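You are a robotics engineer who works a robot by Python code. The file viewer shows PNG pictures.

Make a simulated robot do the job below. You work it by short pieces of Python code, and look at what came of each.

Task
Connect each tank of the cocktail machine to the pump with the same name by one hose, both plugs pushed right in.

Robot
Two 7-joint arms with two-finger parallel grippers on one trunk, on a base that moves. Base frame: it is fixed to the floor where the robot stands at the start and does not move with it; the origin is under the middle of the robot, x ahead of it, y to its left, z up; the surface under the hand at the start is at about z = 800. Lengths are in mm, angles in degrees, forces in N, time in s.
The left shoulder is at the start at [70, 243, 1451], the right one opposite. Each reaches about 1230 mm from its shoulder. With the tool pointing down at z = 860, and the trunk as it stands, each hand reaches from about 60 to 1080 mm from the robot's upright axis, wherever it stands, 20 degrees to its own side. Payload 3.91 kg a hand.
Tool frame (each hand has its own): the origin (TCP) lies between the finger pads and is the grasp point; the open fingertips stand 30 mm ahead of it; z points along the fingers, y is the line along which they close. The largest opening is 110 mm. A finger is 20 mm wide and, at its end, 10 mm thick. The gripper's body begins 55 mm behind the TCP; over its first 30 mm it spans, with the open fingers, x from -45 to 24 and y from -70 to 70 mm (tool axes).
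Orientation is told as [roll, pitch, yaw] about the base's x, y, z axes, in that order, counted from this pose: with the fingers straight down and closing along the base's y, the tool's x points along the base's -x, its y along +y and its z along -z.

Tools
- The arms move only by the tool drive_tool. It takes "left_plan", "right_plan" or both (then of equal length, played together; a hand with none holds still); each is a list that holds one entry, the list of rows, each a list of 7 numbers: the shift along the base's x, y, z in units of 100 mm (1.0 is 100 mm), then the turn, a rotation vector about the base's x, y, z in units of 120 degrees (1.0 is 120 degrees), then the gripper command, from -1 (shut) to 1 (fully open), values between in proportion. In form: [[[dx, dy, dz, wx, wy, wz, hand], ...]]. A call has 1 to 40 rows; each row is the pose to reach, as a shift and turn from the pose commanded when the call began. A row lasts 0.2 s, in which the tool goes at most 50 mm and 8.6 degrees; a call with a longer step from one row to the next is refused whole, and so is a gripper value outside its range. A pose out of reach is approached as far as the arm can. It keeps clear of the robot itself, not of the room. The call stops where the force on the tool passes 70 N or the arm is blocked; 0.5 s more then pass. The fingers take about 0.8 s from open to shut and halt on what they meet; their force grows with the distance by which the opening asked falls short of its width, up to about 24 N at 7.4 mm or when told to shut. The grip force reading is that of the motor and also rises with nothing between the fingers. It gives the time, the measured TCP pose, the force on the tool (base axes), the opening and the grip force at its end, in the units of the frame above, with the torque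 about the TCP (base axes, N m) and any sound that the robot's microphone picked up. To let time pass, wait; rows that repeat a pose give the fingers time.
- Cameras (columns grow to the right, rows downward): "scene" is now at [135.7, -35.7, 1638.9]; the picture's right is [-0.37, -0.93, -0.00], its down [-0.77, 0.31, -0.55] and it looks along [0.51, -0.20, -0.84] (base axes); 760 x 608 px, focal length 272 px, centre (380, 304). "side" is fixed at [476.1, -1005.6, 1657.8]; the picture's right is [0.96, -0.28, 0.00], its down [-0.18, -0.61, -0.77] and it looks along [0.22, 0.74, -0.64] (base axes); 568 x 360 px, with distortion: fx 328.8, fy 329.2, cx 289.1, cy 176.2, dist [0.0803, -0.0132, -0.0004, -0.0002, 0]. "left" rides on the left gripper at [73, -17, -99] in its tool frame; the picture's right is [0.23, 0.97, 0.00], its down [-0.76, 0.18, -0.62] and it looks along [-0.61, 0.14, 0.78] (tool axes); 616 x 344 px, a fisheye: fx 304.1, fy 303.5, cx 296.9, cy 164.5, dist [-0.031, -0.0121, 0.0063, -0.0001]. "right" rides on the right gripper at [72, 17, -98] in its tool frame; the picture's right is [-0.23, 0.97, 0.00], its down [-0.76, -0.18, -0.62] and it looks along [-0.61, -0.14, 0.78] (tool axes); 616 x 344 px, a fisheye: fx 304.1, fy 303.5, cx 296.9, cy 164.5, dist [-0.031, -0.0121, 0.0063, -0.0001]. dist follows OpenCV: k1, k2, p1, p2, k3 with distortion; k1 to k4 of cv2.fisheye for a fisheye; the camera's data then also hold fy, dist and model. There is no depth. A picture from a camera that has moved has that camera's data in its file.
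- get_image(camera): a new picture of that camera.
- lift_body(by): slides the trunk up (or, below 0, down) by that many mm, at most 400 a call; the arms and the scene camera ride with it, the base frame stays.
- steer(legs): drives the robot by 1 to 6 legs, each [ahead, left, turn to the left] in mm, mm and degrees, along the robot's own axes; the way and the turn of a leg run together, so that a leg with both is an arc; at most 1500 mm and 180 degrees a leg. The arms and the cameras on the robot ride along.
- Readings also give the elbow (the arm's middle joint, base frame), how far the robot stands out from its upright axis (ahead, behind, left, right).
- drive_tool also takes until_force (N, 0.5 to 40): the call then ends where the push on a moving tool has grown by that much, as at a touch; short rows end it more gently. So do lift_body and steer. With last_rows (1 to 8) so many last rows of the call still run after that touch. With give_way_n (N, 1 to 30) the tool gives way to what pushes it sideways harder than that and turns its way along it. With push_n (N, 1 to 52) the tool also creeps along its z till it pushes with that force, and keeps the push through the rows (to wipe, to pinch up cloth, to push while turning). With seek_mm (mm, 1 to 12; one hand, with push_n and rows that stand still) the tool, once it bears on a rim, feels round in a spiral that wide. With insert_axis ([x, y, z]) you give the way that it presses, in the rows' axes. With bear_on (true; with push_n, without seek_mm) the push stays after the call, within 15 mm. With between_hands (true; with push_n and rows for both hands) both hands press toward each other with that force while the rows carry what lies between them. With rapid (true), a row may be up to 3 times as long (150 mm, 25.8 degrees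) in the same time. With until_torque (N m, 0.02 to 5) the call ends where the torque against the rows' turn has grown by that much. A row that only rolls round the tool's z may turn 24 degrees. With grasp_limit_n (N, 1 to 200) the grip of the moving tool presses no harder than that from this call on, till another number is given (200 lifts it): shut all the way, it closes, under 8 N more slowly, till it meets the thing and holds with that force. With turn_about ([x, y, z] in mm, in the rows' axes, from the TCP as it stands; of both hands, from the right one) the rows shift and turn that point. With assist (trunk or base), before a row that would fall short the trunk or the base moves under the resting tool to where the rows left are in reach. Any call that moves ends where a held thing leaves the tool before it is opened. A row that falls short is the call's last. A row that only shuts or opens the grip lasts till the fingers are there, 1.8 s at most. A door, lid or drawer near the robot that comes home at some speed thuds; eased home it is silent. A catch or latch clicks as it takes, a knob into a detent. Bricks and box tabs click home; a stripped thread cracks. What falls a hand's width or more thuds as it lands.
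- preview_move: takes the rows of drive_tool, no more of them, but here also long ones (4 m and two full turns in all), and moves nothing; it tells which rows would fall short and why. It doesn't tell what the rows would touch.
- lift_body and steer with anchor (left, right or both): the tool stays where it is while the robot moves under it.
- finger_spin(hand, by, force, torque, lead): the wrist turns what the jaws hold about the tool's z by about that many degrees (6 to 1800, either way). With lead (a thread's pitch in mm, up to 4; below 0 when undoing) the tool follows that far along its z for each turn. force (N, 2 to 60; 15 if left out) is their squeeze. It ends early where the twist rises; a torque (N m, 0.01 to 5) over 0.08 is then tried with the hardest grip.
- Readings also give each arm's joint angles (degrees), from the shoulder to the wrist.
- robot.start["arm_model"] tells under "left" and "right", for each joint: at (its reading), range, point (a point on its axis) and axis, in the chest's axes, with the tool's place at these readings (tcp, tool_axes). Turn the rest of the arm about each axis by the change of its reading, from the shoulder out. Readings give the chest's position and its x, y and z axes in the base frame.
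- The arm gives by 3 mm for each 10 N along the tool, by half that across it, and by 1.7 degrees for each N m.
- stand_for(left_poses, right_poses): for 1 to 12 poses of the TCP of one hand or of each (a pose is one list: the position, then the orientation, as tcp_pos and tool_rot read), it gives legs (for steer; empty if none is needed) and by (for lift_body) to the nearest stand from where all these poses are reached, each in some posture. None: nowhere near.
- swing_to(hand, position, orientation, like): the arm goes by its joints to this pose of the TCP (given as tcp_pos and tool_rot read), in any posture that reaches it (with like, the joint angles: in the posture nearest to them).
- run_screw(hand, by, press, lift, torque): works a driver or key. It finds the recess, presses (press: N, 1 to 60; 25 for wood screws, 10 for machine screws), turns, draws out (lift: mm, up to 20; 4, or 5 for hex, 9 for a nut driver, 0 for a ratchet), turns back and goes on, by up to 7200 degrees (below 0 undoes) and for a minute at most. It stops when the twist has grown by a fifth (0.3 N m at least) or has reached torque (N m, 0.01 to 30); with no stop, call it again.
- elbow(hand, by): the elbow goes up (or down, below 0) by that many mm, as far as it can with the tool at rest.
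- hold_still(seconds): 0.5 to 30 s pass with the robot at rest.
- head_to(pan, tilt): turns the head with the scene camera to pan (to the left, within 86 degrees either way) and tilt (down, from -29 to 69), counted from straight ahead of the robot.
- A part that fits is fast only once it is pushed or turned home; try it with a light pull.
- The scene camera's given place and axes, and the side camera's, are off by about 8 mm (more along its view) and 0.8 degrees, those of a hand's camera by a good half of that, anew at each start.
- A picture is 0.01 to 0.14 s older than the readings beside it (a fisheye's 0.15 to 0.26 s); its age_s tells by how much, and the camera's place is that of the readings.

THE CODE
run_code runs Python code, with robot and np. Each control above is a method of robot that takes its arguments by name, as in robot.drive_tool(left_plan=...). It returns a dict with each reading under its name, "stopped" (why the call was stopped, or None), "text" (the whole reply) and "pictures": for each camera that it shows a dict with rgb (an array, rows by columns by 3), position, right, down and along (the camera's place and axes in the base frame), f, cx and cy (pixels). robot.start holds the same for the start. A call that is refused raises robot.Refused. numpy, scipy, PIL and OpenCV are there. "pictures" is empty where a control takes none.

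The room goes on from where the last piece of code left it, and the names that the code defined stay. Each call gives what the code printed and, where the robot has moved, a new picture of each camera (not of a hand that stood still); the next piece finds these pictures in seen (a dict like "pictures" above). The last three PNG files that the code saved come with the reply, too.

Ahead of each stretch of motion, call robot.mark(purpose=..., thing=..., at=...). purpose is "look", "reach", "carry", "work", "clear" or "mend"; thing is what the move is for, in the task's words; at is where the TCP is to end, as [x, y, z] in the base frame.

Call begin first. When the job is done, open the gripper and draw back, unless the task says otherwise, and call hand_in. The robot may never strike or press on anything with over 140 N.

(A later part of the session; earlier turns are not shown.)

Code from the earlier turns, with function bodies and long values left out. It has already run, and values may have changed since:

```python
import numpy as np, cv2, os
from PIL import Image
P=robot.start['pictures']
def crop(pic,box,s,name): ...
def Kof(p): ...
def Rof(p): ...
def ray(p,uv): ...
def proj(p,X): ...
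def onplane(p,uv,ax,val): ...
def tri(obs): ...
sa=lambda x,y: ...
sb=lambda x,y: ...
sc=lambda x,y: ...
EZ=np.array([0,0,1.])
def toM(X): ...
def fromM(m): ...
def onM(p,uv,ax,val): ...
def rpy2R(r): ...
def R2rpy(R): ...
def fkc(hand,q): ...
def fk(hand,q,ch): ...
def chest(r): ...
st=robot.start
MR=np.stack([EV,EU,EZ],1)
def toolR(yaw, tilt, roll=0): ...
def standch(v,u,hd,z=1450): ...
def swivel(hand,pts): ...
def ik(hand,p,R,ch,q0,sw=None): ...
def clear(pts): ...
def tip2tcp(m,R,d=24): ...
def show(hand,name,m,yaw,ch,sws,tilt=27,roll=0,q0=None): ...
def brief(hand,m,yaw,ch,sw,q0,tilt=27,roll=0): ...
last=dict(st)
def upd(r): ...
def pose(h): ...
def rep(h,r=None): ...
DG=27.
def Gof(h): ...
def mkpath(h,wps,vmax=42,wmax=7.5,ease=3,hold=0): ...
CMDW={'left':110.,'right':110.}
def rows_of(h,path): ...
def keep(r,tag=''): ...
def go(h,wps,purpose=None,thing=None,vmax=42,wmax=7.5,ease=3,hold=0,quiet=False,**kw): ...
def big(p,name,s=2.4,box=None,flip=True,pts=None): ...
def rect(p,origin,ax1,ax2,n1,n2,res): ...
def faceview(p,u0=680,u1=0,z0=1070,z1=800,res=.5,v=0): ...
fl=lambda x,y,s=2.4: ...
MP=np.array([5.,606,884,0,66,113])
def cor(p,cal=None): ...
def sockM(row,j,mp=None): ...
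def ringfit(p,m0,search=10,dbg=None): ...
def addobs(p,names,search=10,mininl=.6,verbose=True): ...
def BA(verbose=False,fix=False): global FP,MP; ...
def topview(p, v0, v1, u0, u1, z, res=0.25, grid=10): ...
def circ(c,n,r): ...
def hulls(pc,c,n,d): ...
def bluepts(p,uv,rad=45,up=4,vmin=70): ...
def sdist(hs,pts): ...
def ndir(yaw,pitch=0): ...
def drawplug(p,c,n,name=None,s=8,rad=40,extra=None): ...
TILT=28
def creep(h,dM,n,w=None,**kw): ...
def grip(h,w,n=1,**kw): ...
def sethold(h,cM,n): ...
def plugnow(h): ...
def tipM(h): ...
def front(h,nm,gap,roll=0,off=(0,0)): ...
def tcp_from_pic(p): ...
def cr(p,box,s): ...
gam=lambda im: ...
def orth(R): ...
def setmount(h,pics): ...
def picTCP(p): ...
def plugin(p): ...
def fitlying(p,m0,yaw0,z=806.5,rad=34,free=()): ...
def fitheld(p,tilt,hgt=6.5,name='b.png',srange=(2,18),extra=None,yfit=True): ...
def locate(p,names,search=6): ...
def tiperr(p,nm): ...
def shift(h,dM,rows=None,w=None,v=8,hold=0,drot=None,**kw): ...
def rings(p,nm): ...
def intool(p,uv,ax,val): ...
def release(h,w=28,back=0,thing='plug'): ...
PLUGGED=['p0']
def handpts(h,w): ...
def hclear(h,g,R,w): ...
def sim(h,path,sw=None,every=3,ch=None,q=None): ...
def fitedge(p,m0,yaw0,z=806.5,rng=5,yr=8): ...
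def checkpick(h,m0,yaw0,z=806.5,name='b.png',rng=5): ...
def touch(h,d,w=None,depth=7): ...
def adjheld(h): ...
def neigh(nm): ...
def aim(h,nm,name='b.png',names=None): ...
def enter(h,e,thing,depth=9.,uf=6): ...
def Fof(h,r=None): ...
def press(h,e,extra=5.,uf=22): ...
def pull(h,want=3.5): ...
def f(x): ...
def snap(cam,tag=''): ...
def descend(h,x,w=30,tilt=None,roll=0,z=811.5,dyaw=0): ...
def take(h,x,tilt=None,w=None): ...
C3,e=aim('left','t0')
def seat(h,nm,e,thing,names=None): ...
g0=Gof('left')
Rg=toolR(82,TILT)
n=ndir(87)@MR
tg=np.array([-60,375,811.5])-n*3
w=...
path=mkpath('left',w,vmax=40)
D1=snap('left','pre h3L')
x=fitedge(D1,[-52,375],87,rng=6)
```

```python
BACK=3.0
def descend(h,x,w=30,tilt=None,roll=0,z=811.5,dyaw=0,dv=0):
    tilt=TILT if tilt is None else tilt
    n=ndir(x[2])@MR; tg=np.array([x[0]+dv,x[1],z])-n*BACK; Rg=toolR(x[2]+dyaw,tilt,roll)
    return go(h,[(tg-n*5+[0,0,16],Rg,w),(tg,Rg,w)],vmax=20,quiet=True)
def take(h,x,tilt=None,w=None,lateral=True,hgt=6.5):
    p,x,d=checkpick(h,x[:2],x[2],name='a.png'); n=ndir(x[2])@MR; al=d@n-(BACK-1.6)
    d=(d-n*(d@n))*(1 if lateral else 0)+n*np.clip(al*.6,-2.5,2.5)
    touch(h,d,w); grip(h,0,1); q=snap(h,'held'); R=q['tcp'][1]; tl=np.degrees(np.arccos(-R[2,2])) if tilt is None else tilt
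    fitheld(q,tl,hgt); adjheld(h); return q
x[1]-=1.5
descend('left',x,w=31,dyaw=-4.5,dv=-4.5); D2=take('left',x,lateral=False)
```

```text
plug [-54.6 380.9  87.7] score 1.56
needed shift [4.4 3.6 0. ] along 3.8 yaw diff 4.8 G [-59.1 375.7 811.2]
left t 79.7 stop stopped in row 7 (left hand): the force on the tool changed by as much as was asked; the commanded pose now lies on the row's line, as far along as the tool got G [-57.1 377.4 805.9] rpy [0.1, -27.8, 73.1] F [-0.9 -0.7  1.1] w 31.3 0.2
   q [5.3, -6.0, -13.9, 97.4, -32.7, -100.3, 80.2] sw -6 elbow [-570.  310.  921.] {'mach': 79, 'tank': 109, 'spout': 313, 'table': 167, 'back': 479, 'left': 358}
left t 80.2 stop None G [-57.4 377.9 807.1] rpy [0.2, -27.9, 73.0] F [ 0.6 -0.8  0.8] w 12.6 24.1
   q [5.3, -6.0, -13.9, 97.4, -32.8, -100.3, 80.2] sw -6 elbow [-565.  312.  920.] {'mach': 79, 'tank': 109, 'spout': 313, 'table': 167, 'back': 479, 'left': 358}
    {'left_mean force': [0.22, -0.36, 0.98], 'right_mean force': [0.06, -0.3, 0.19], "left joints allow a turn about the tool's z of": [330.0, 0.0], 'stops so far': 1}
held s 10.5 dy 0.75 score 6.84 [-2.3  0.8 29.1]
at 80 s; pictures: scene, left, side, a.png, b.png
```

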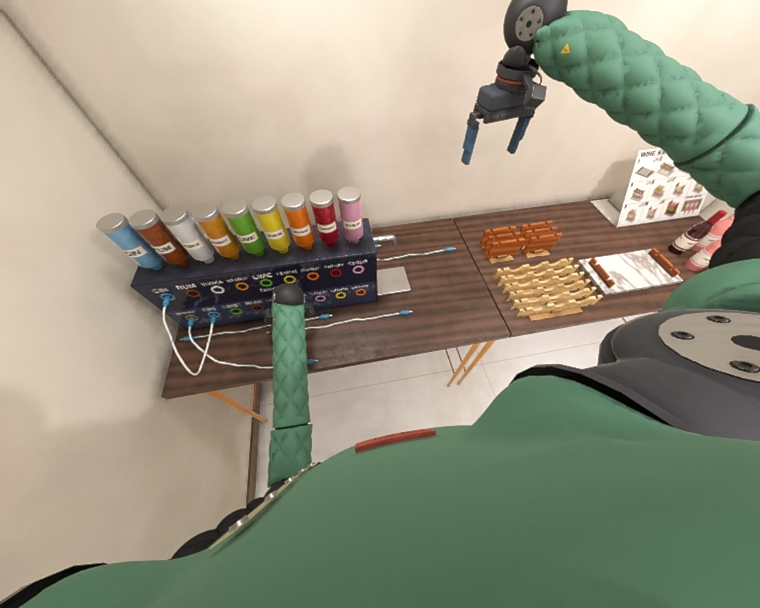

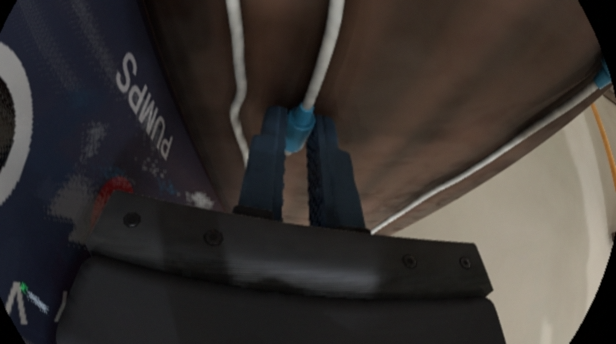

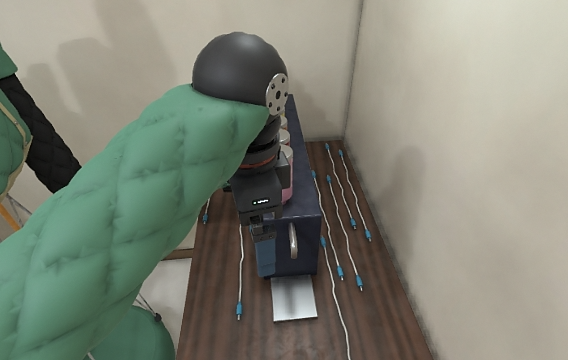

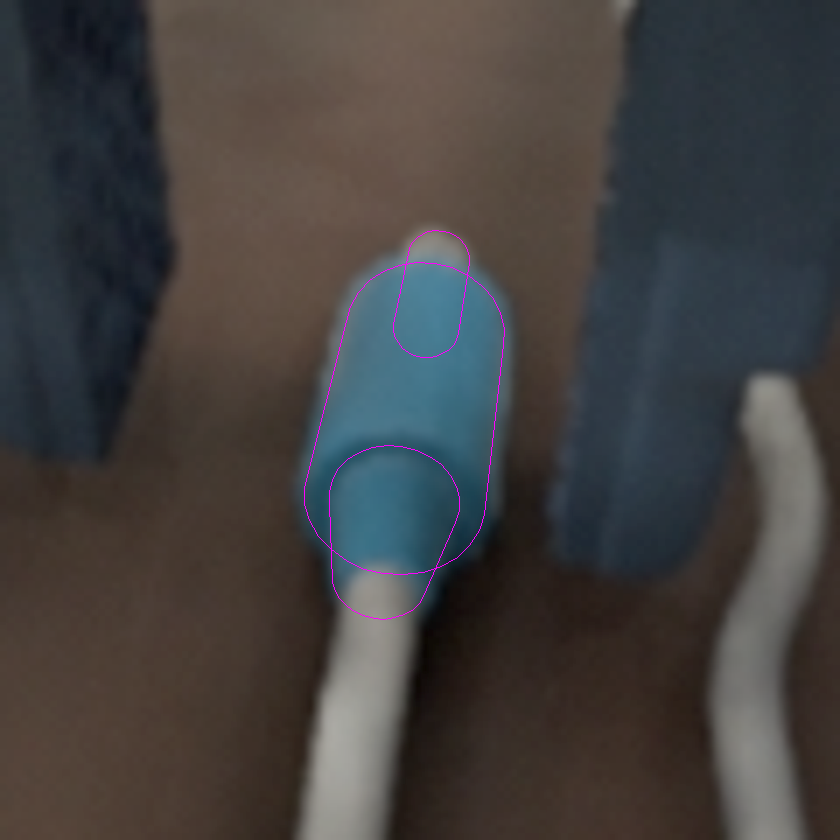

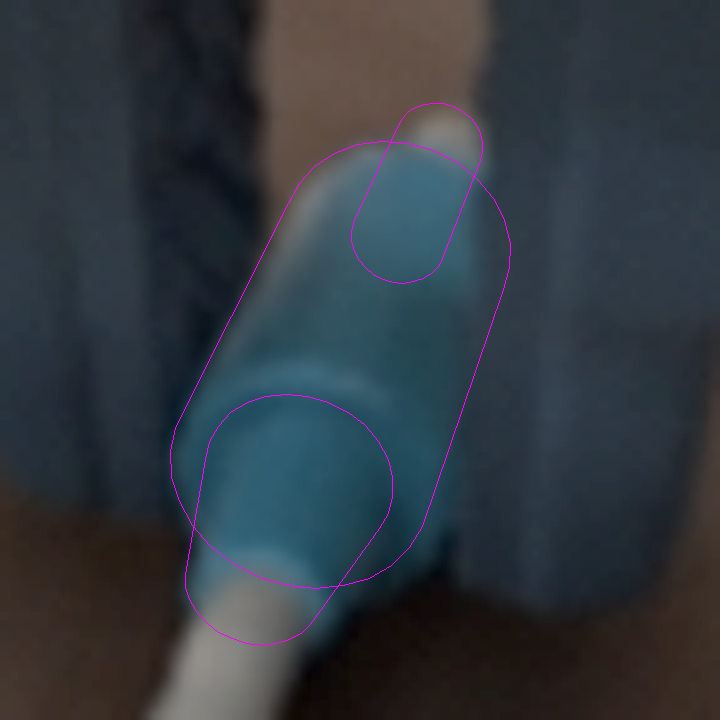

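```python
def press(h,e,extra=4.2,uf=22):
    nM=ndir(MP[3])@MR; F=Fof(h); d=nM*(14-e[0]+extra+min(F[0],0)/2.8)+np.array([0,np.clip(F[1]*.12,-.6,.6),np.clip(F[2]*.12,-.6,.6)])
    n=int(np.ceil(np.linalg.norm(d)/1.5)); return creep(h,d,n,until_force=uf)
g,R=front('left','p2',10); g0=Gof('left')
w=[(g0+[-3,8,40],toolR(79,TILT),None),([-56,445,876],toolR(35,TILT),None),(g+[-12,0,0],R,None),(g,R,None)]
path=mkpath('left',w,vmax=30); sim('left',path,every=3)
r=go('left',w,'carry','LIME hose to the LIME pump',vmax=30,hold=1)
D3,e=aim('left','p2')
```

```text
0 [-59, 378, 813] [6, -6, -14, 98, -33, -101, 79] e0 sw -5 [-568, 309, 918] arm m71 t101 sp306 tb165 b471 L358 hand m9 t37 z5
3 [-60, 401, 862] [5, -1, -16, 106, -27, -101, 66] e0 sw 1 [-580, 355, 913] arm m98 t128 sp345 tb200 b498 L358 hand m19 t47 z54
6 [-58, 431, 874] [4, 8, -17, 111, -14, -95, 50] e0 sw 10 [-604, 430, 915] arm m128 t158 sp404 tb216 b528 L285 hand m34
9 [-54, 457, 876] [3, 16, -16, 113, 2, -87, 34] e0 sw 21 [-624, 508, 930] arm m147 t177 sp465 tb227 b547 L207 hand m49
12 [-47, 480, 875] [5, 25, -17, 111, 19, -80, 16] e0 sw 31 [-630, 583, 957] arm m149 t179 sp520 tb234 b549 L132 hand m44 pl57
14 [-30, 482, 875] [7, 25, -17, 109, 21, -79, 13] e0 sw 32 [-614, 588, 961] arm m131 t161 sp521 tb231 b531 L127 hand m27 t55 pl50
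left t 83.8 stop None G [-30.8 483.5 876.1] rpy [-0.1, -27.9, -10.8] F [ 0.6  0.5 -0.8] w 12.7 23.5
   q [6.2, 24.8, -17.2, 109.6, 20.6, -78.9, 12.8] sw 32 elbow [-616.  587.  962.] {'mach': 143, 'tank': 172, 'spout': 529, 'table': 238, 'back': 542, 'left': 126}
    {"left joints allow a turn about the tool's z of": [270.0, -100.0], 'stops so far': 1}
  p0 [0.  1.  0.3] inl 0.81 [11.2 17.1]
  p1 [0.  0.8 0.2] inl 0.80 [11.  17.3]
  p3 [0.  0.2 0. ] inl 1.00 [11.1 17.2]
  p4 [ 0.   0.2 -0.1] inl 0.99 [11.  17.3]
  p5 [ 0.  -0.1 -0.2] inl 1.00 [11.  17.5]
shift [ 0.53 -0.52 -0.29] res [-0.1, -0.3, -0.0, -0.2, 0.2, 0.1, -0.2, 0.1, -0.1, 0.2]
tip - socket [-9.31 -0.21  0.84] yaw -0.0 pitch 0.1
at 84 s; pictures: scene, left, side, b.png
```

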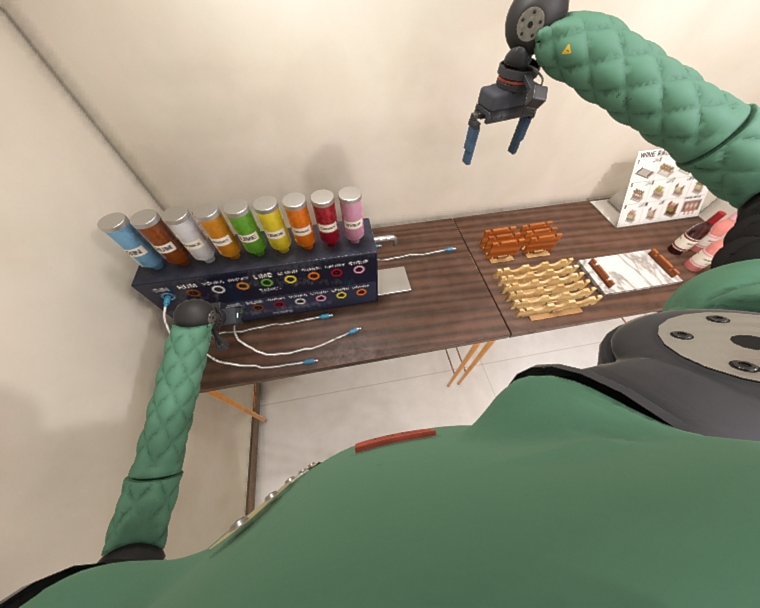

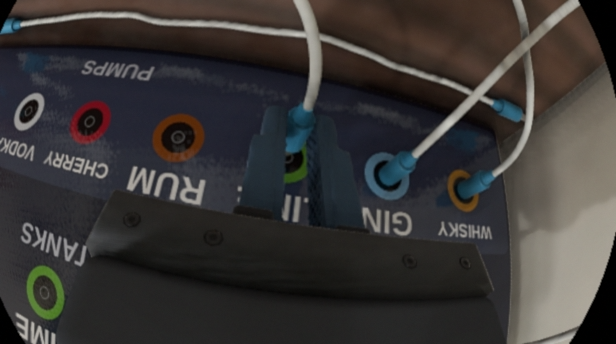

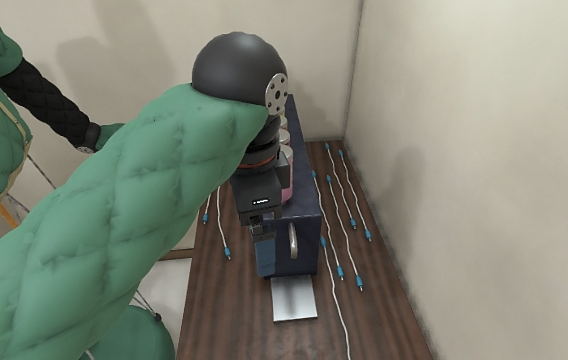

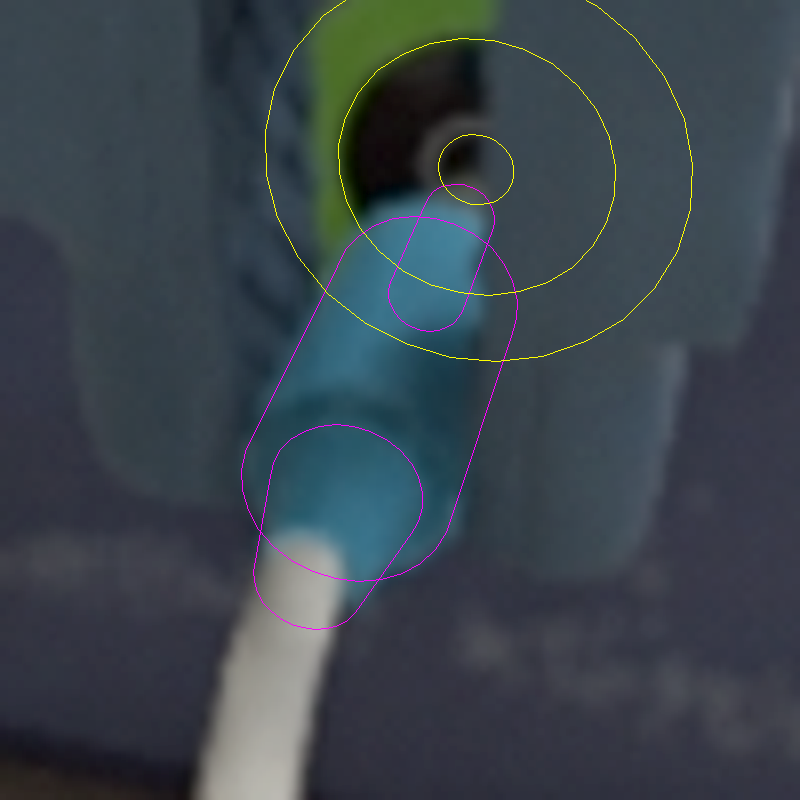

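```python
BIAS={'left':np.array([0,.4,0]),'right':np.array([0,-.3,0])}
seat('left','p2',e-BIAS['left'],'push the plug into the LIME pump')
sc_=snap('scene'); Image.fromarray(topview(sc_,-260,60,-160,730,806,res=.6,grid=50)).save('a.png')
```

```text
left t 86.1 stop None G [-13.6 483.1 874.7] rpy [-0.2, -27.6, -11.0] F [-3.3 -2.5 -0.8] w 12.7 24.1
   q [8.0, 24.2, -17.6, 107.6, 20.9, -79.0, 12.3] sw 31 elbow [-596.  585.  960.] {'mach': 125, 'tank': 155, 'spout': 523, 'table': 235, 'back': 525, 'left': 129}
    {"left joints allow a turn about the tool's z of": [270.0, -100.0], 'stops so far': 1}
  p0 [ 0.  -1.6  2.2] inl 0.82 [11.  16.9]
  p1 [ 0.  -0.8  2.3] inl 0.81 [10.8 17. ]
  p3 [0.  1.  2.3] inl 1.00 [10.9 17. ]
  p4 [0.  2.3 2.2] inl 1.00 [10.7 17. ]
  p5 [0.  3.5 2.2] inl 1.00 [10.7 17.2]
shift [-2.2  -0.42 -1.08] res [-0.1, -0.1, 0.0, -0.1, 0.3, -0.0, -0.2, 0.0, -0.2, 0.0]
tip - socket [4.68 0.4  0.23] yaw -0.1 pitch -0.0
left t 88.1 stop None G [ -7.6 483.8 875.3] rpy [-0.4, -27.3, -10.9] F [-22.3  -0.2   1.4] w 12.6 24.7
   q [9.1, 23.9, -17.9, 106.4, 21.2, -79.4, 12.0] sw 31 elbow [-589.  583.  964.] {'mach': 117, 'tank': 146, 'spout': 520, 'table': 234, 'back': 516, 'left': 131}
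    {"left joints allow a turn about the tool's z of": [270.0, -100.0], 'heard': 'snap', 'stops so far': 1}
left t 89.2 stop None G [ -6.5 483.8 875.8] rpy [-0.2, -28.2, -10.8] F [ 6.6 -1.4 -0.7] w 12.5 24.0
   q [8.3, 24.0, -17.7, 107.1, 20.8, -78.3, 12.2] sw 31 elbow [-596.  583.  961.] {'mach': 120, 'tank': 150, 'spout': 522, 'table': 233, 'back': 520, 'left': 130}
    {'left_mean force': [5.27, -1.55, -0.29], 'right_mean force': [0.0, -0.22, -0.02], "left joints allow a turn about the tool's z of": [270.0, -100.0], 'stops so far': 1}
  p0 [0.  0.  1.1] inl 0.81 [11.2 17.1]
  p1 [0.  0.1 1.1] inl 0.84 [10.9 17.2]
  p3 [ 0.  -0.1  1.1] inl 1.00 [11.1 17.2]
  p4 [ 0.  -0.1  1. ] inl 1.00 [11.  17.4]
  p5 [ 0.  -0.4  1. ] inl 0.99 [10.9 17.6]
shift [ 0.14  0.02 -1.11] res [0.1, -0.0, -0.1, -0.1, 0.0, -0.0, -0.1, 0.0, 0.1, 0.1]
tip - socket [13.23  0.29  0.01] yaw -0.2 pitch 0.4
at 89 s; pictures: scene, left, side, b.png, a.png
```

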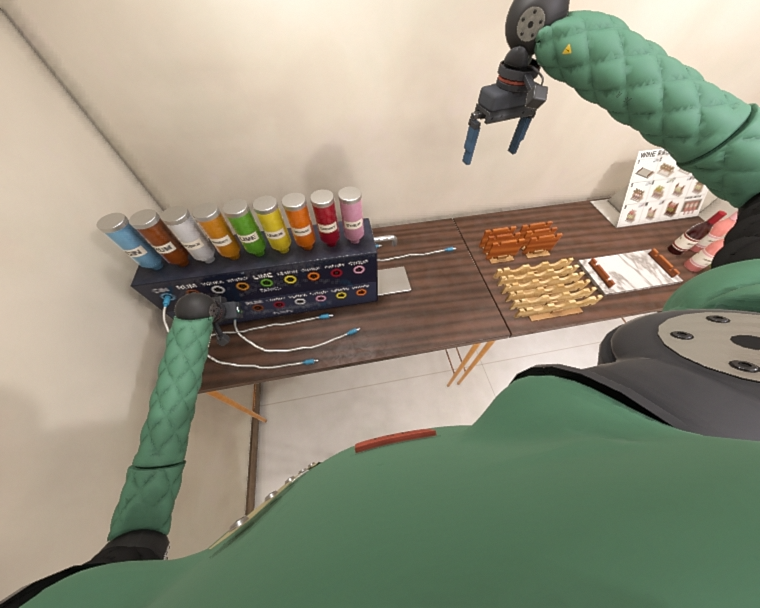

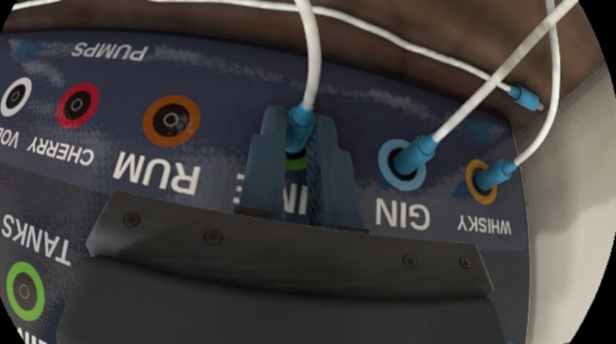

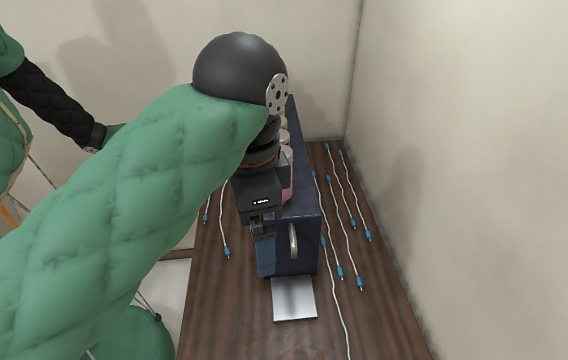

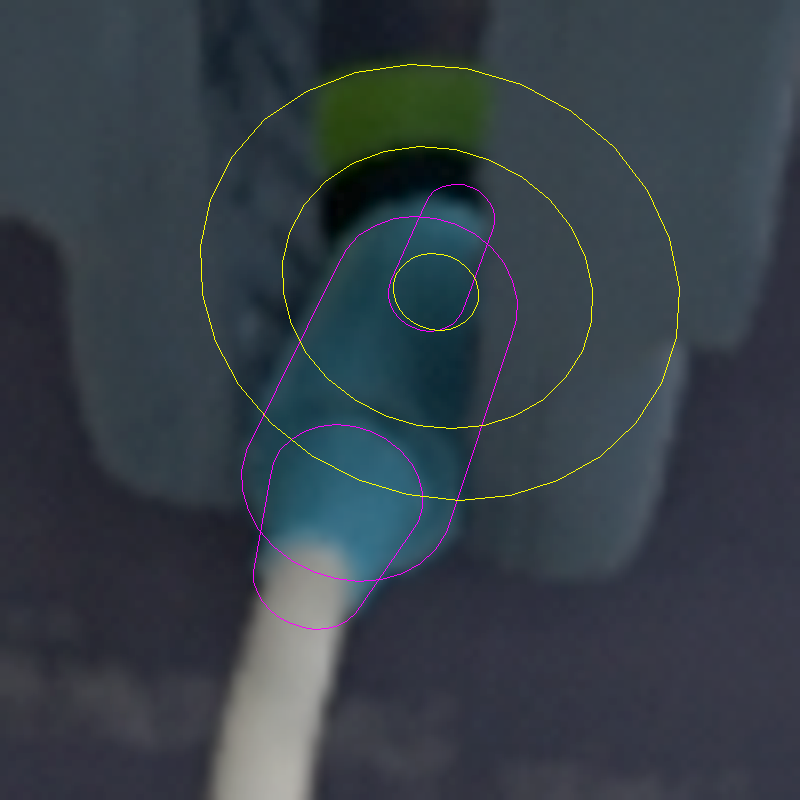

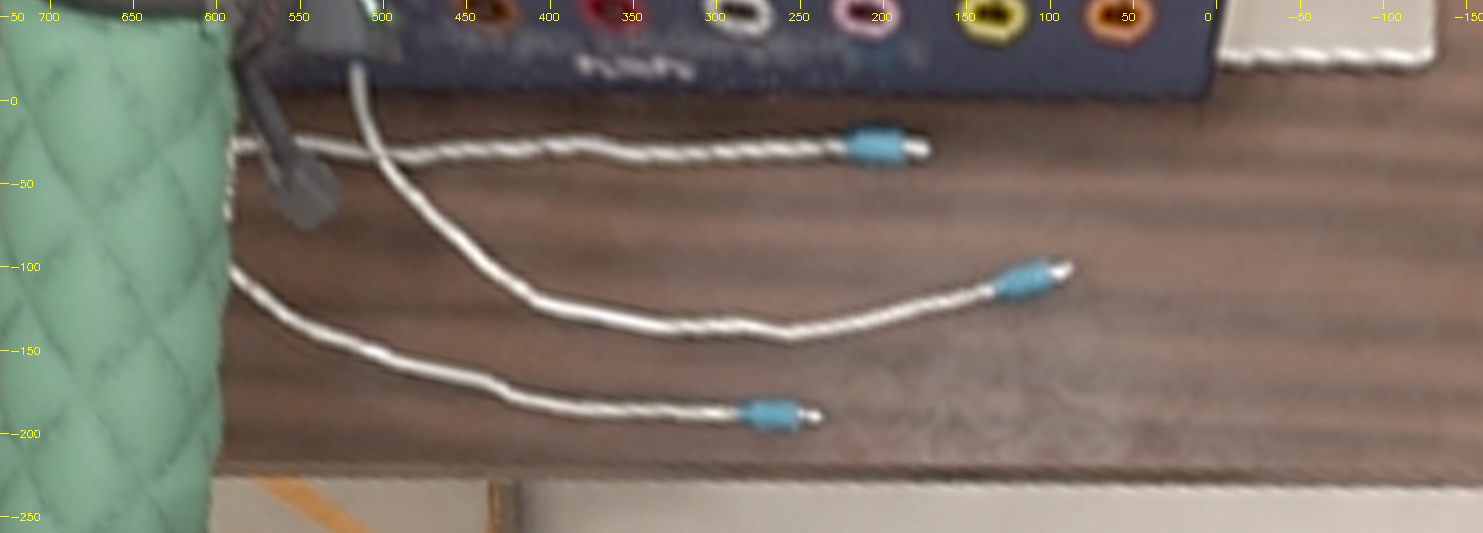

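```python
PLUGGED.append('p2')
def clear(pts):
    M=toM(pts); seg=np.r_[np.linspace(M[1],M[3],14),np.linspace(M[3],M[5],26)]
    def box(lo,hi): return np.linalg.norm(np.maximum(np.maximum(np.array(lo)-seg,seg-np.array(hi)),0),axis=1).min()
    return dict(mach=round(box([4,0,0],[160,680,1058])),tank=round(box([36,30,0],[102,655,1225])),spout=round(box([65,-90,975],[95,0,1035])),table=round(box([-215,-1500,0],[400,720,800])),back=round(403-seg[:,0].max()),left=round(715-seg[:,1].max()))
Rr=fk('right',last['right_joint angles'],chest(last))[2]; LU=np.linalg.norm(Rr[3]-Rr[1]); LF=np.linalg.norm(Rr[5]-Rr[3]); print(LU,LF)
def geo(sh,wr,sw):
    a=wr-sh; d=np.linalg.norm(a); a/=d
    if d>LU+LF-3: return None
    x=(d*d+LU*LU-LF*LF)/(2*d); rr=np.sqrt(LU*LU-x*x); dn=-EZ+a*a[2]; dn/=np.linalg.norm(dn); o=-np.cross(a,dn)
    el=sh+a*x+rr*(np.cos(np.radians(sw))*dn+np.sin(np.radians(sw))*o)
    return np.array([sh,sh,sh,el,el,wr,wr])
BK={'b2':[229,1],'b3':[275,-38],'b4':[320,184],'b5':[343,130]}
for tl in (28,22):
  for shm in [(-450,-110),(-380,-110),(-380,-260),(-310,-110),(-310,-260),(-310,-400),(-240,-330)]:
    out=[]
    for k,m in BK.items():
        best=None
        for roll in (0,):
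            R=toolR(-90,tl,roll); wr=fromM([m[0],m[1]+3,807])-R[:,2]*217
            row=[]
            for sw in (90,110,130,150):
                g=geo(fromM([*shm,1490]),wr,sw)
                c=clear(g) if g is not None else None
                row.append(min(c['mach'],c['tank'],c['spout'],c['back']) if c else -1)
        out.append('%s %s'%(k,row))
    print(tl,shm,*out)
```

```text
542.1307202468033 500.53187059109
28 (-450, -110) b2 [7, 30, 43, 48] b3 [48, 60, 73, 82] b4 [0, 0, 21, 33] b5 [21, 22, 30, 44]
28 (-380, -110) b2 [22, 44, 56, 60] b3 [66, 78, 90, 97] b4 [58, 66, 83, 83] b5 [60, 60, 60, 60]
28 (-380, -260) b2 [34, 48, 56, 56] b3 [77, 84, 91, 94] b4 [21, 19, 22, 28] b5 [60, 60, 58, 56]
28 (-310, -110) b2 [39, 59, 67, 69] b3 [80, 93, 104, 109] b4 [83, 83, 83, 83] b5 [60, 60, 60, 60]
28 (-310, -260) b2 [52, 64, 68, 66] b3 [93, 101, 106, 107] b4 [83, 83, 83, 83] b5 [60, 60, 60, 60]
28 (-310, -400) b2 [53, 61, 63, 59] b3 [95, 99, 101, 100] b4 [-1, -1, -1, -1] b5 [60, 60, 58, 45]
28 (-240, -330) b2 [69, 69, 69, 69] b3 [108, 115, 115, 114] b4 [83, 83, 83, 83] b5 [60, 60, 60, 60]
22 (-450, -110) b2 [14, 34, 46, 51] b3 [59, 69, 79, 86] b4 [9, 12, 35, 48] b5 [41, 43, 45, 60]
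22 (-380, -110) b2 [29, 46, 57, 61] b3 [74, 84, 93, 99] b4 [71, 80, 83, 83] b5 [60, 60, 60, 60]
22 (-380, -260) b2 [40, 51, 58, 59] b3 [85, 91, 95, 97] b4 [49, 49, 47, 53] b5 [60, 60, 60, 60]
22 (-310, -110) b2 [43, 59, 67, 69] b3 [86, 97, 105, 110] b4 [83, 83, 83, 83] b5 [60, 60, 60, 60]
22 (-310, -260) b2 [55, 65, 68, 67] b3 [98, 104, 108, 109] b4 [83, 83, 83, 83] b5 [60, 60, 60, 60]
22 (-310, -400) b2 [57, 63, 65, 62] b3 [101, 104, 105, 103] b4 [34, 34, 26, 16] b5 [60, 60, 60, 60]
22 (-240, -330) b2 [69, 69, 69, 69] b3 [110, 115, 112, 115] b4 [83, 83, 83, 83] b5 [60, 60, 60, 60]
at 89 s; pictures: none, as the robot has not moved
```

```python
release('left',28,back=1.7,thing='LIME pump plug')
g0=Gof('left')
wl=[(g0+[-26,0,38],None,None),([-150,470,950],toolR(12,33),40),([-320,450,950],toolR(15,40),50)]
pl=mkpath('left',wl,vmax=40); sim('left',pl,every=3); print()
print(Gof('right'))
wr=[([-110,-120,1180],toolR(-10,24),100),([-140,130,990],toolR(-25,34),90)]
pr=mkpath('right',wr,vmax=42); qq=sim('right',pr,every=2); print()
pr=mkpath('right',wr+[([-75,228,870],toolR(-85,28),82),([-60,207,811],toolR(-87,28),82)],vmax=42); qq=sim('right',pr,every=3)
```

```text
left t 90.1 stop None G [ -8.8 483.7 875. ] rpy [-0.2, -27.6, -10.9] F [-0.4  1.1  0.3] w 27.7 0.0
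   q [8.6, 24.1, -17.8, 106.9, 20.9, -78.9, 12.2] sw 31 elbow [-595.  585.  960.] {'mach': 123, 'tank': 154, 'spout': 524, 'table': 243, 'back': 521, 'left': 129}
    {"left joints allow a turn about the tool's z of": [270.0, -100.0], 'stops so far': 1}
0 [-12, 484, 881] [9, 24, -18, 108, 21, -80, 12] e0 sw 31 [-594, 587, 961] arm m117 t148 sp519 tb243 b515 L128 hand m9 t37 pl5
3 [-82, 479, 937] [2, 26, -15, 121, 18, -86, 19] e0 sw 31 [-649, 591, 958] arm m204 t224 sp543 tb297 b591 L124 hand 
6 [-186, 466, 950] [-11, 25, -12, 133, 7, -84, 28] e0 sw 29 [-763, 567, 957] arm m318 t342 sp582 tb340 b709 L148 hand 
9 [-292, 453, 950] [-27, 28, -11, 142, -1, -75, 33] e0 sw 32 [-892, 568, 1002] arm m432 t460 sp649 tb381 b827 L147 hand 
11 [-320, 450, 950] [-33, 17, -4, 144, -2, -71, 21] e1 sw 20 [-942, 463, 993] arm m461 t490 sp669 tb395 b857 L252 hand 

[  -0.4 -253.9 1312.6]
0 [-5, -250, 1308] [54, 75, -39, 120, -90, 107, -138] e0 sw 74 [-340, -600, 1378] arm m530 t413 sp521 tb591 b412 L832 hand 
2 [-44, -217, 1272] [49, 79, -40, 131, -97, 97, -126] e0 sw 79 [-369, -614, 1387] arm m487 t377 sp490 tb607 b481 L832 hand 
4 [-85, -170, 1226] [44, 78, -43, 141, -111, 93, -108] e0 sw 82 [-370, -613, 1371] arm m438 t341 sp459 tb592 b556 L832 hand 
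6 [-111, -116, 1176] [89, 73, -100, 144, -120, 86, -86] e4 sw 95 [-299, -582, 1441] arm m381 t294 sp421 tb576 b585 L813 hand 
8 [-124, -56, 1126] [97, 59, -119, 144, -130, 86, -63] e4 sw 104 [-194, -500, 1471] arm m336 t266 sp393 tb518 b597 L739 hand 
10 [-133, 6, 1078] [91, 46, -120, 142, -137, 93, -47] e0 sw 104 [-122, -411, 1436] arm m318 t271 sp381 tb464 b525 L672 hand 
12 [-138, 71, 1031] [85, 35, -118, 136, -138, 98, -39] e0 sw 102 [-78, -319, 1388] arm m289 t239 sp348 tb414 b481 L599 hand 
14 [-140, 123, 994] [81, 28, -117, 130, -138, 100, -35] e0 sw 100 [-61, -252, 1352] arm m259 t207 sp317 tb376 b464 L541 hand 
15 [-140, 130, 990] [80, 27, -117, 129, -137, 100, -35] e0 sw 99 [-60, -244, 1347] arm m255 t203 sp314 tb372 b463 L534 hand 

0 [-5, -250, 1308] [54, 75, -39, 120, -90, 107, -138] e0 sw 74 [-340, -600, 1378] arm m530 t413 sp521 tb591 b412 L832 hand 
3 [-66, -194, 1249] [47, 79, -41, 136, -103, 94, -117] e0 sw 81 [-376, -617, 1385] arm m462 t358 sp474 tb607 b521 L832 hand 
6 [-111, -115, 1176] [90, 73, -101, 144, -120, 86, -86] e4 sw 95 [-297, -581, 1442] arm m381 t294 sp421 tb575 b585 L812 hand 
9 [-127, -21, 1104] [95, 52, -120, 144, -135, 88, -56] e1 sw 105 [-154, -456, 1460] arm m330 t273 sp391 tb493 b557 L706 hand 
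12 [-137, 77, 1035] [85, 35, -118, 136, -138, 97, -41] e0 sw 102 [-76, -316, 1392] arm m291 t239 sp351 tb418 b479 L598 hand 
15 [-136, 158, 965] [76, 24, -114, 123, -134, 102, -29] e0 sw 96 [-61, -212, 1312] arm m229 t181 sp288 tb346 b464 L491 hand 
18 [-117, 196, 936] [70, 20, -107, 112, -126, 106, -16] e0 sw 89 [-71, -178, 1264] arm m186 t153 sp250 tb322 b474 L428 hand 
21 [-92, 222, 903] [65, 18, -100, 101, -120, 106, -4] e0 sw 84 [-86, -159, 1223] arm m125 t134 sp215 tb294 b489 L392 hand m41
24 [-62, 210, 818] [60, 17, -100, 90, -121, 100, -3] e0 sw 84 [-106, -158, 1183] arm m71 t103 sp177 tb210 b470 L403 hand m9 t37 z10
25 [-60, 207, 811] [60, 17, -101, 89, -121, 100, -3] e0 sw 84 [-108, -159, 1181] arm m69 t101 sp175 tb203 b468 L406 hand m7 t35 z3
at 90 s; pictures: scene, left, side
```

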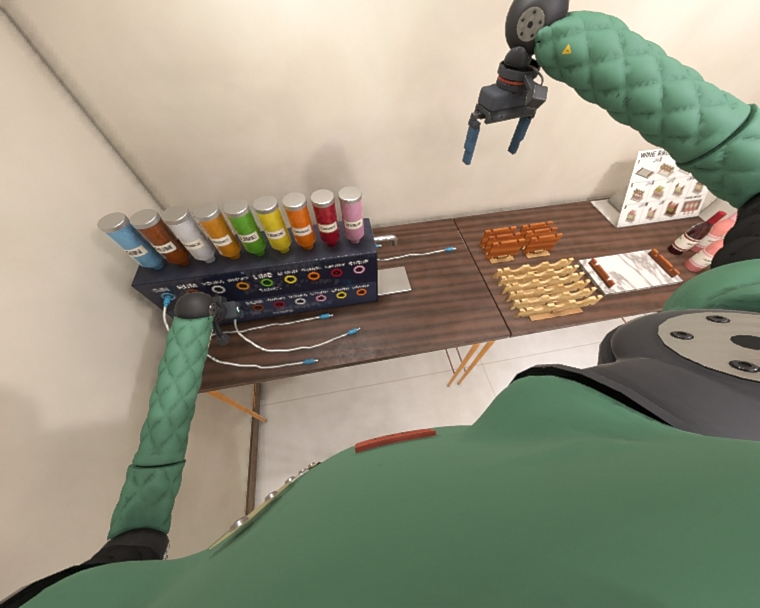

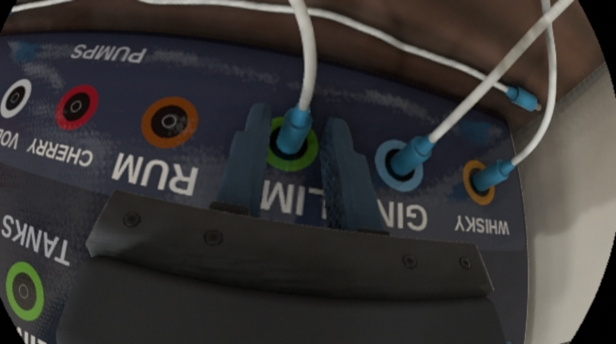

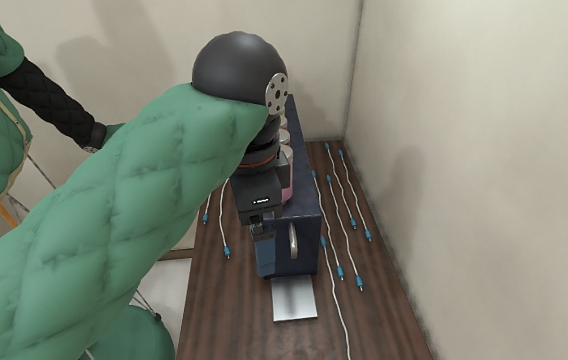

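```python
wl=[(g0+[-26,0,38],None,None),([-160,465,930],toolR(12,31),40),([-315,440,885],toolR(18,37),50)]
pl=mkpath('left',wl,vmax=32); sim('left',pl,every=3); print()
wr=[([-30,-225,1170],toolR(0,8),104),([-90,-70,1030],toolR(-10,24),96),([-125,130,960],toolR(-15,36),84)]
pr=mkpath('right',wr,vmax=42); qq=sim('right',pr,every=2); print(len(pl),len(pr))
```

```text
0 [-11, 484, 880] [9, 24, -18, 108, 21, -80, 12] e0 sw 31 [-594, 587, 961] arm m117 t148 sp518 tb242 b515 L128 hand m8 t36 pl5
3 [-69, 481, 922] [4, 26, -15, 118, 20, -85, 17] e0 sw 32 [-638, 595, 961] arm m184 t208 sp539 tb284 b575 L120 hand pl53
6 [-155, 466, 930] [-7, 25, -13, 128, 10, -86, 26] e0 sw 29 [-725, 568, 951] arm m275 t300 sp558 tb314 b667 L147 hand 
9 [-241, 452, 917] [-19, 24, -12, 135, 1, -81, 31] e0 sw 27 [-827, 547, 966] arm m363 t393 sp598 tb329 b760 L168 hand 
12 [-310, 441, 888] [-30, 24, -12, 138, -7, -71, 35] e0 sw 26 [-919, 527, 999] arm m437 t469 sp640 tb341 b836 L188 hand 
13 [-315, 440, 885] [-31, 24, -12, 138, -7, -70, 35] e0 sw 26 [-926, 526, 1002] arm m443 t475 sp644 tb342 b842 L189 hand 

0 [-2, -254, 1305] [54, 75, -39, 120, -90, 107, -139] e0 sw 75 [-339, -599, 1377] arm m529 t413 sp518 tb590 b405 L832 hand 
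2 [-13, -246, 1241] [48, 78, -42, 124, -96, 98, -133] e0 sw 80 [-365, -611, 1377] arm m471 t367 sp460 tb596 b429 L832 hand 
4 [-31, -223, 1166] [41, 79, -45, 128, -105, 88, -124] e0 sw 85 [-380, -616, 1369] arm m398 t313 sp392 tb575 b466 L832 hand 
6 [-54, -178, 1105] [36, 75, -49, 133, -119, 85, -111] e0 sw 85 [-369, -604, 1332] arm m330 t265 sp340 tb515 b510 L832 hand 
8 [-76, -117, 1058] [34, 67, -53, 136, -135, 89, -100] e0 sw 80 [-343, -571, 1265] arm m277 t234 sp313 tb462 b553 L822 hand 
10 [-95, -50, 1020] [32, 57, -59, 137, -150, 95, -92] e0 sw 73 [-316, -516, 1190] arm m250 t231 sp310 tb402 b590 L748 hand 
12 [-110, 22, 988] [32, 47, -65, 135, -162, 102, -88] e0 sw 65 [-293, -445, 1123] arm m250 t253 sp318 tb332 b620 L669 hand 
14 [-121, 99, 966] [45, 39, -84, 130, -164, 106, -74] e0 sw 69 [-210, -369, 1139] arm m251 t270 sp311 tb339 b613 L586 hand 
16 [-125, 130, 960] [48, 35, -88, 128, -164, 107, -70] e0 sw 70 [-185, -331, 1141] arm m243 t265 sp298 tb337 b588 L552 hand 
14 17
at 90 s; pictures: none, as the robot has not moved
```

```python
wr=[([-30,-225,1170],toolR(-3,8),104),([-85,-60,1035],toolR(-20,20),96),([-110,150,955],toolR(-32,33),84)]
pr=mkpath('right',wr,vmax=42); qq=sim('right',pr,every=4)
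n=max(len(pl),len(pr)); pl2=pl+[pl[-1]]*(n+1-len(pl)); pr2=pr+[pr[-1]]*(n+1-len(pr))
robot.mark(purpose='reach',thing='fourth hose, right plug',at=(pr[-1][0]-pr[-1][1][:,2]*DG).round(1).tolist())
r=upd(robot.drive_tool(left_plan=[rows_of('left',pl2)],right_plan=[rows_of('right',pr2)])); CMDW['left']=50;CMDW['right']=84
rep('left');rep('right',r)
E1=snap('right','face R1'); big(E1,'a.png')
```

```text
0 [-2, -254, 1304] [54, 75, -39, 120, -90, 107, -139] e0 sw 75 [-340, -599, 1377] arm m529 t413 sp518 tb590 b406 L832 hand 
4 [-32, -222, 1162] [41, 79, -45, 129, -106, 88, -120] e0 sw 85 [-378, -615, 1366] arm m393 t309 sp388 tb572 b467 L832 hand 
8 [-75, -104, 1059] [36, 64, -54, 135, -132, 95, -92] e0 sw 77 [-323, -551, 1246] arm m266 t212 sp307 tb455 b540 L800 hand 
12 [-101, 41, 988] [35, 42, -65, 130, -156, 110, -75] e0 sw 62 [-263, -405, 1113] arm m228 t223 sp297 tb316 b590 L631 hand 
16 [-110, 150, 955] [47, 30, -84, 121, -157, 115, -58] e0 sw 66 [-179, -285, 1121] arm m213 t234 sp272 tb321 b582 L502 hand 
left t 94.9 stop None G [-313.8  437.7  883.4] rpy [-0.3, -37.2, 8.1] F [ 0.7  0.5 -0.2] w 49.7 0.1
   q [-31.2, 24.1, -12.9, 137.1, -7.9, -69.0, 36.1] sw 26 elbow [-928.  528. 1006.] {'mach': 455, 'tank': 487, 'spout': 655, 'table': 351, 'back': 854, 'left': 184}
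right t 94.9 stop None G [-111.1  149.5  957.7] rpy [-0.2, -32.9, -42.0] F [0.9 0.6 0.3] w 84.3 0.0
   q [62.8, 29.5, -100.1, 121.0, -145.3, 107.7, -44.2] sw 82 elbow [-111. -270. 1220.] {'mach': 218, 'tank': 214, 'spout': 273, 'table': 345, 'back': 521, 'left': 500}
    {"left joints allow a turn about the tool's z of": [300.0, -60.0], "right joints allow a turn about the tool's z of": [230.0, -160.0], 'stops so far': 1}
at 95 s; pictures: scene, right, left, side, a.png
```

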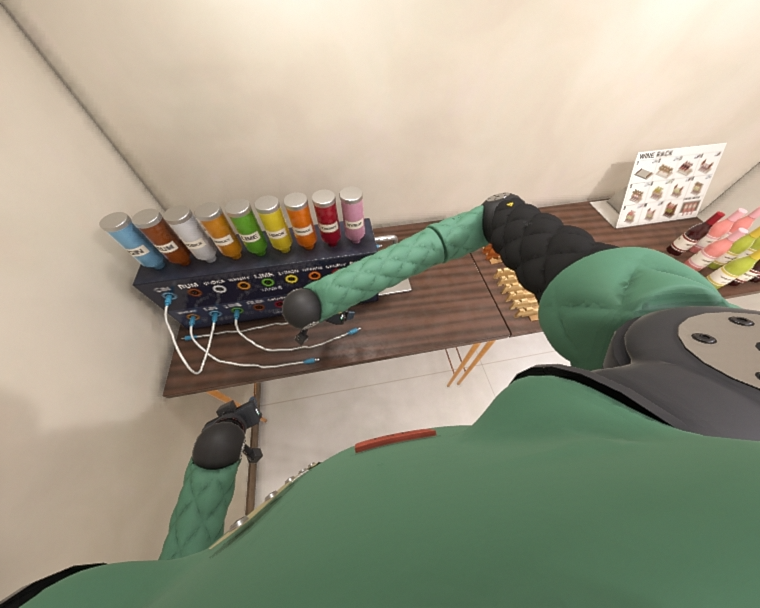

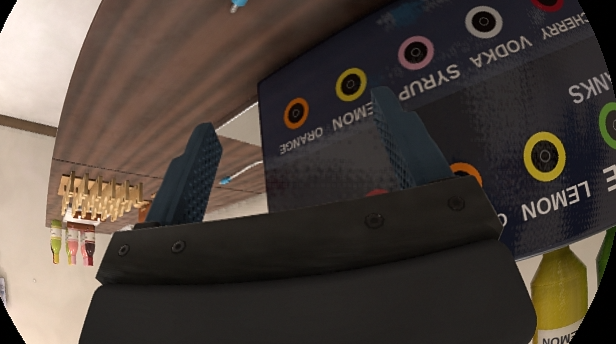

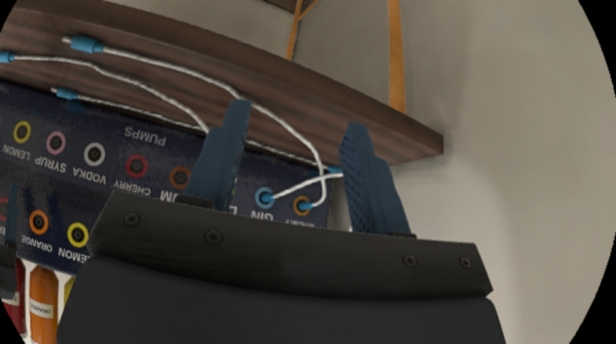

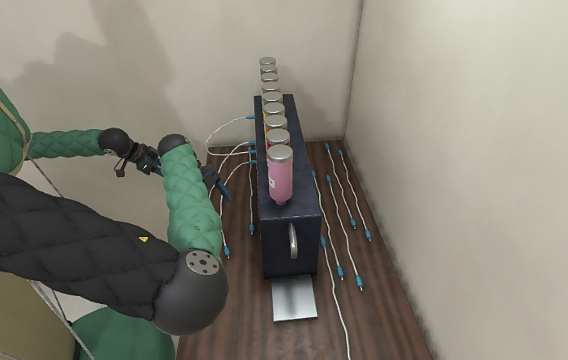

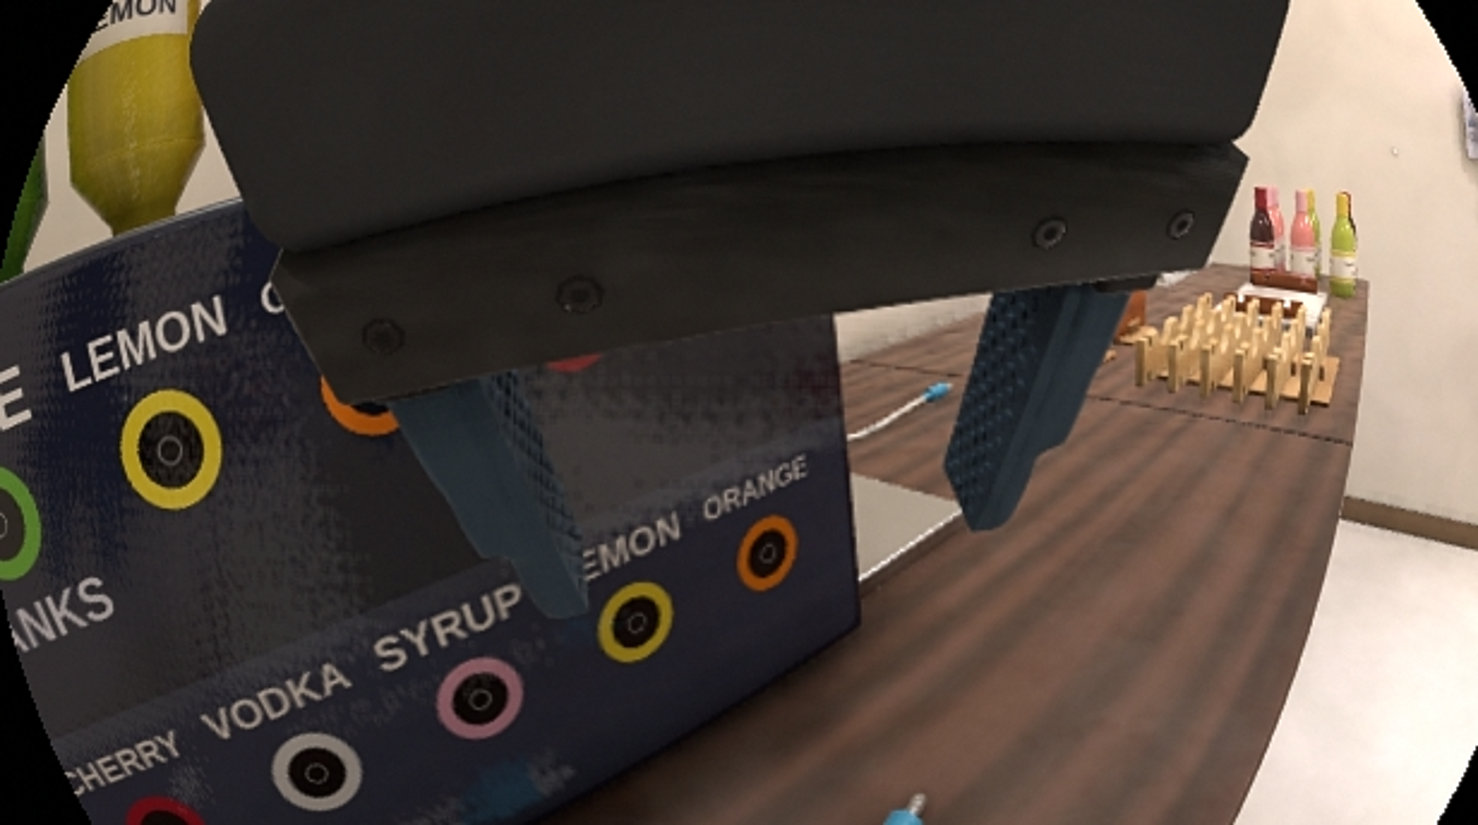

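```python
R0pic=dict(P['right'],cam='right',tag='start'); R0pic['rd']=(np.array(st['right_tcp_pos']),rpy2R(st['right_tool_rot']))
setmount('right',[R0pic,E1])
for p in (R0pic,E1): p['tcp']=picTCP(p)
addobs(E1,['p5','p6','p7','p8','t5'],search=12)
def tile(p,boxes,s=10,g=.6): return np.hstack([np.clip(255*(np.array(Image.fromarray(p['rgb'].astype(np.uint8)).crop(b).resize(((b[2]-b[0])*s,(b[3]-b[1])*s),Image.BICUBIC))/255.)**g,0,255).astype(np.uint8) for b in boxes])
Image.fromarray(tile(R0pic,[(160,110,230,180),(370,65,440,135)])).save('a.png')
Image.fromarray(tile(E1,[(180,110,250,180),(350,65,420,135)])).save('b.png')
```

```text
[[70.8, 16.0, -97.3], [72.3, 15.9, -96.1]]
p5 [  0.  -12.6  -2.4] inl 0.92 [10.7 16.6]
p6 [  0.  -10.4  -3. ] inl 1.00 [10.8 16.7]
p7 [ 0.  -8.7 -3.6] inl 1.00 [10.9 16.8]
p8 [ 0.  -7.4 -4.3] inl 0.97 [11.  16.9]
t5 [  0.  -12.6  -6.3] inl 0.94 [10.8 16.7]
at 95 s; pictures: a.png, b.png
```

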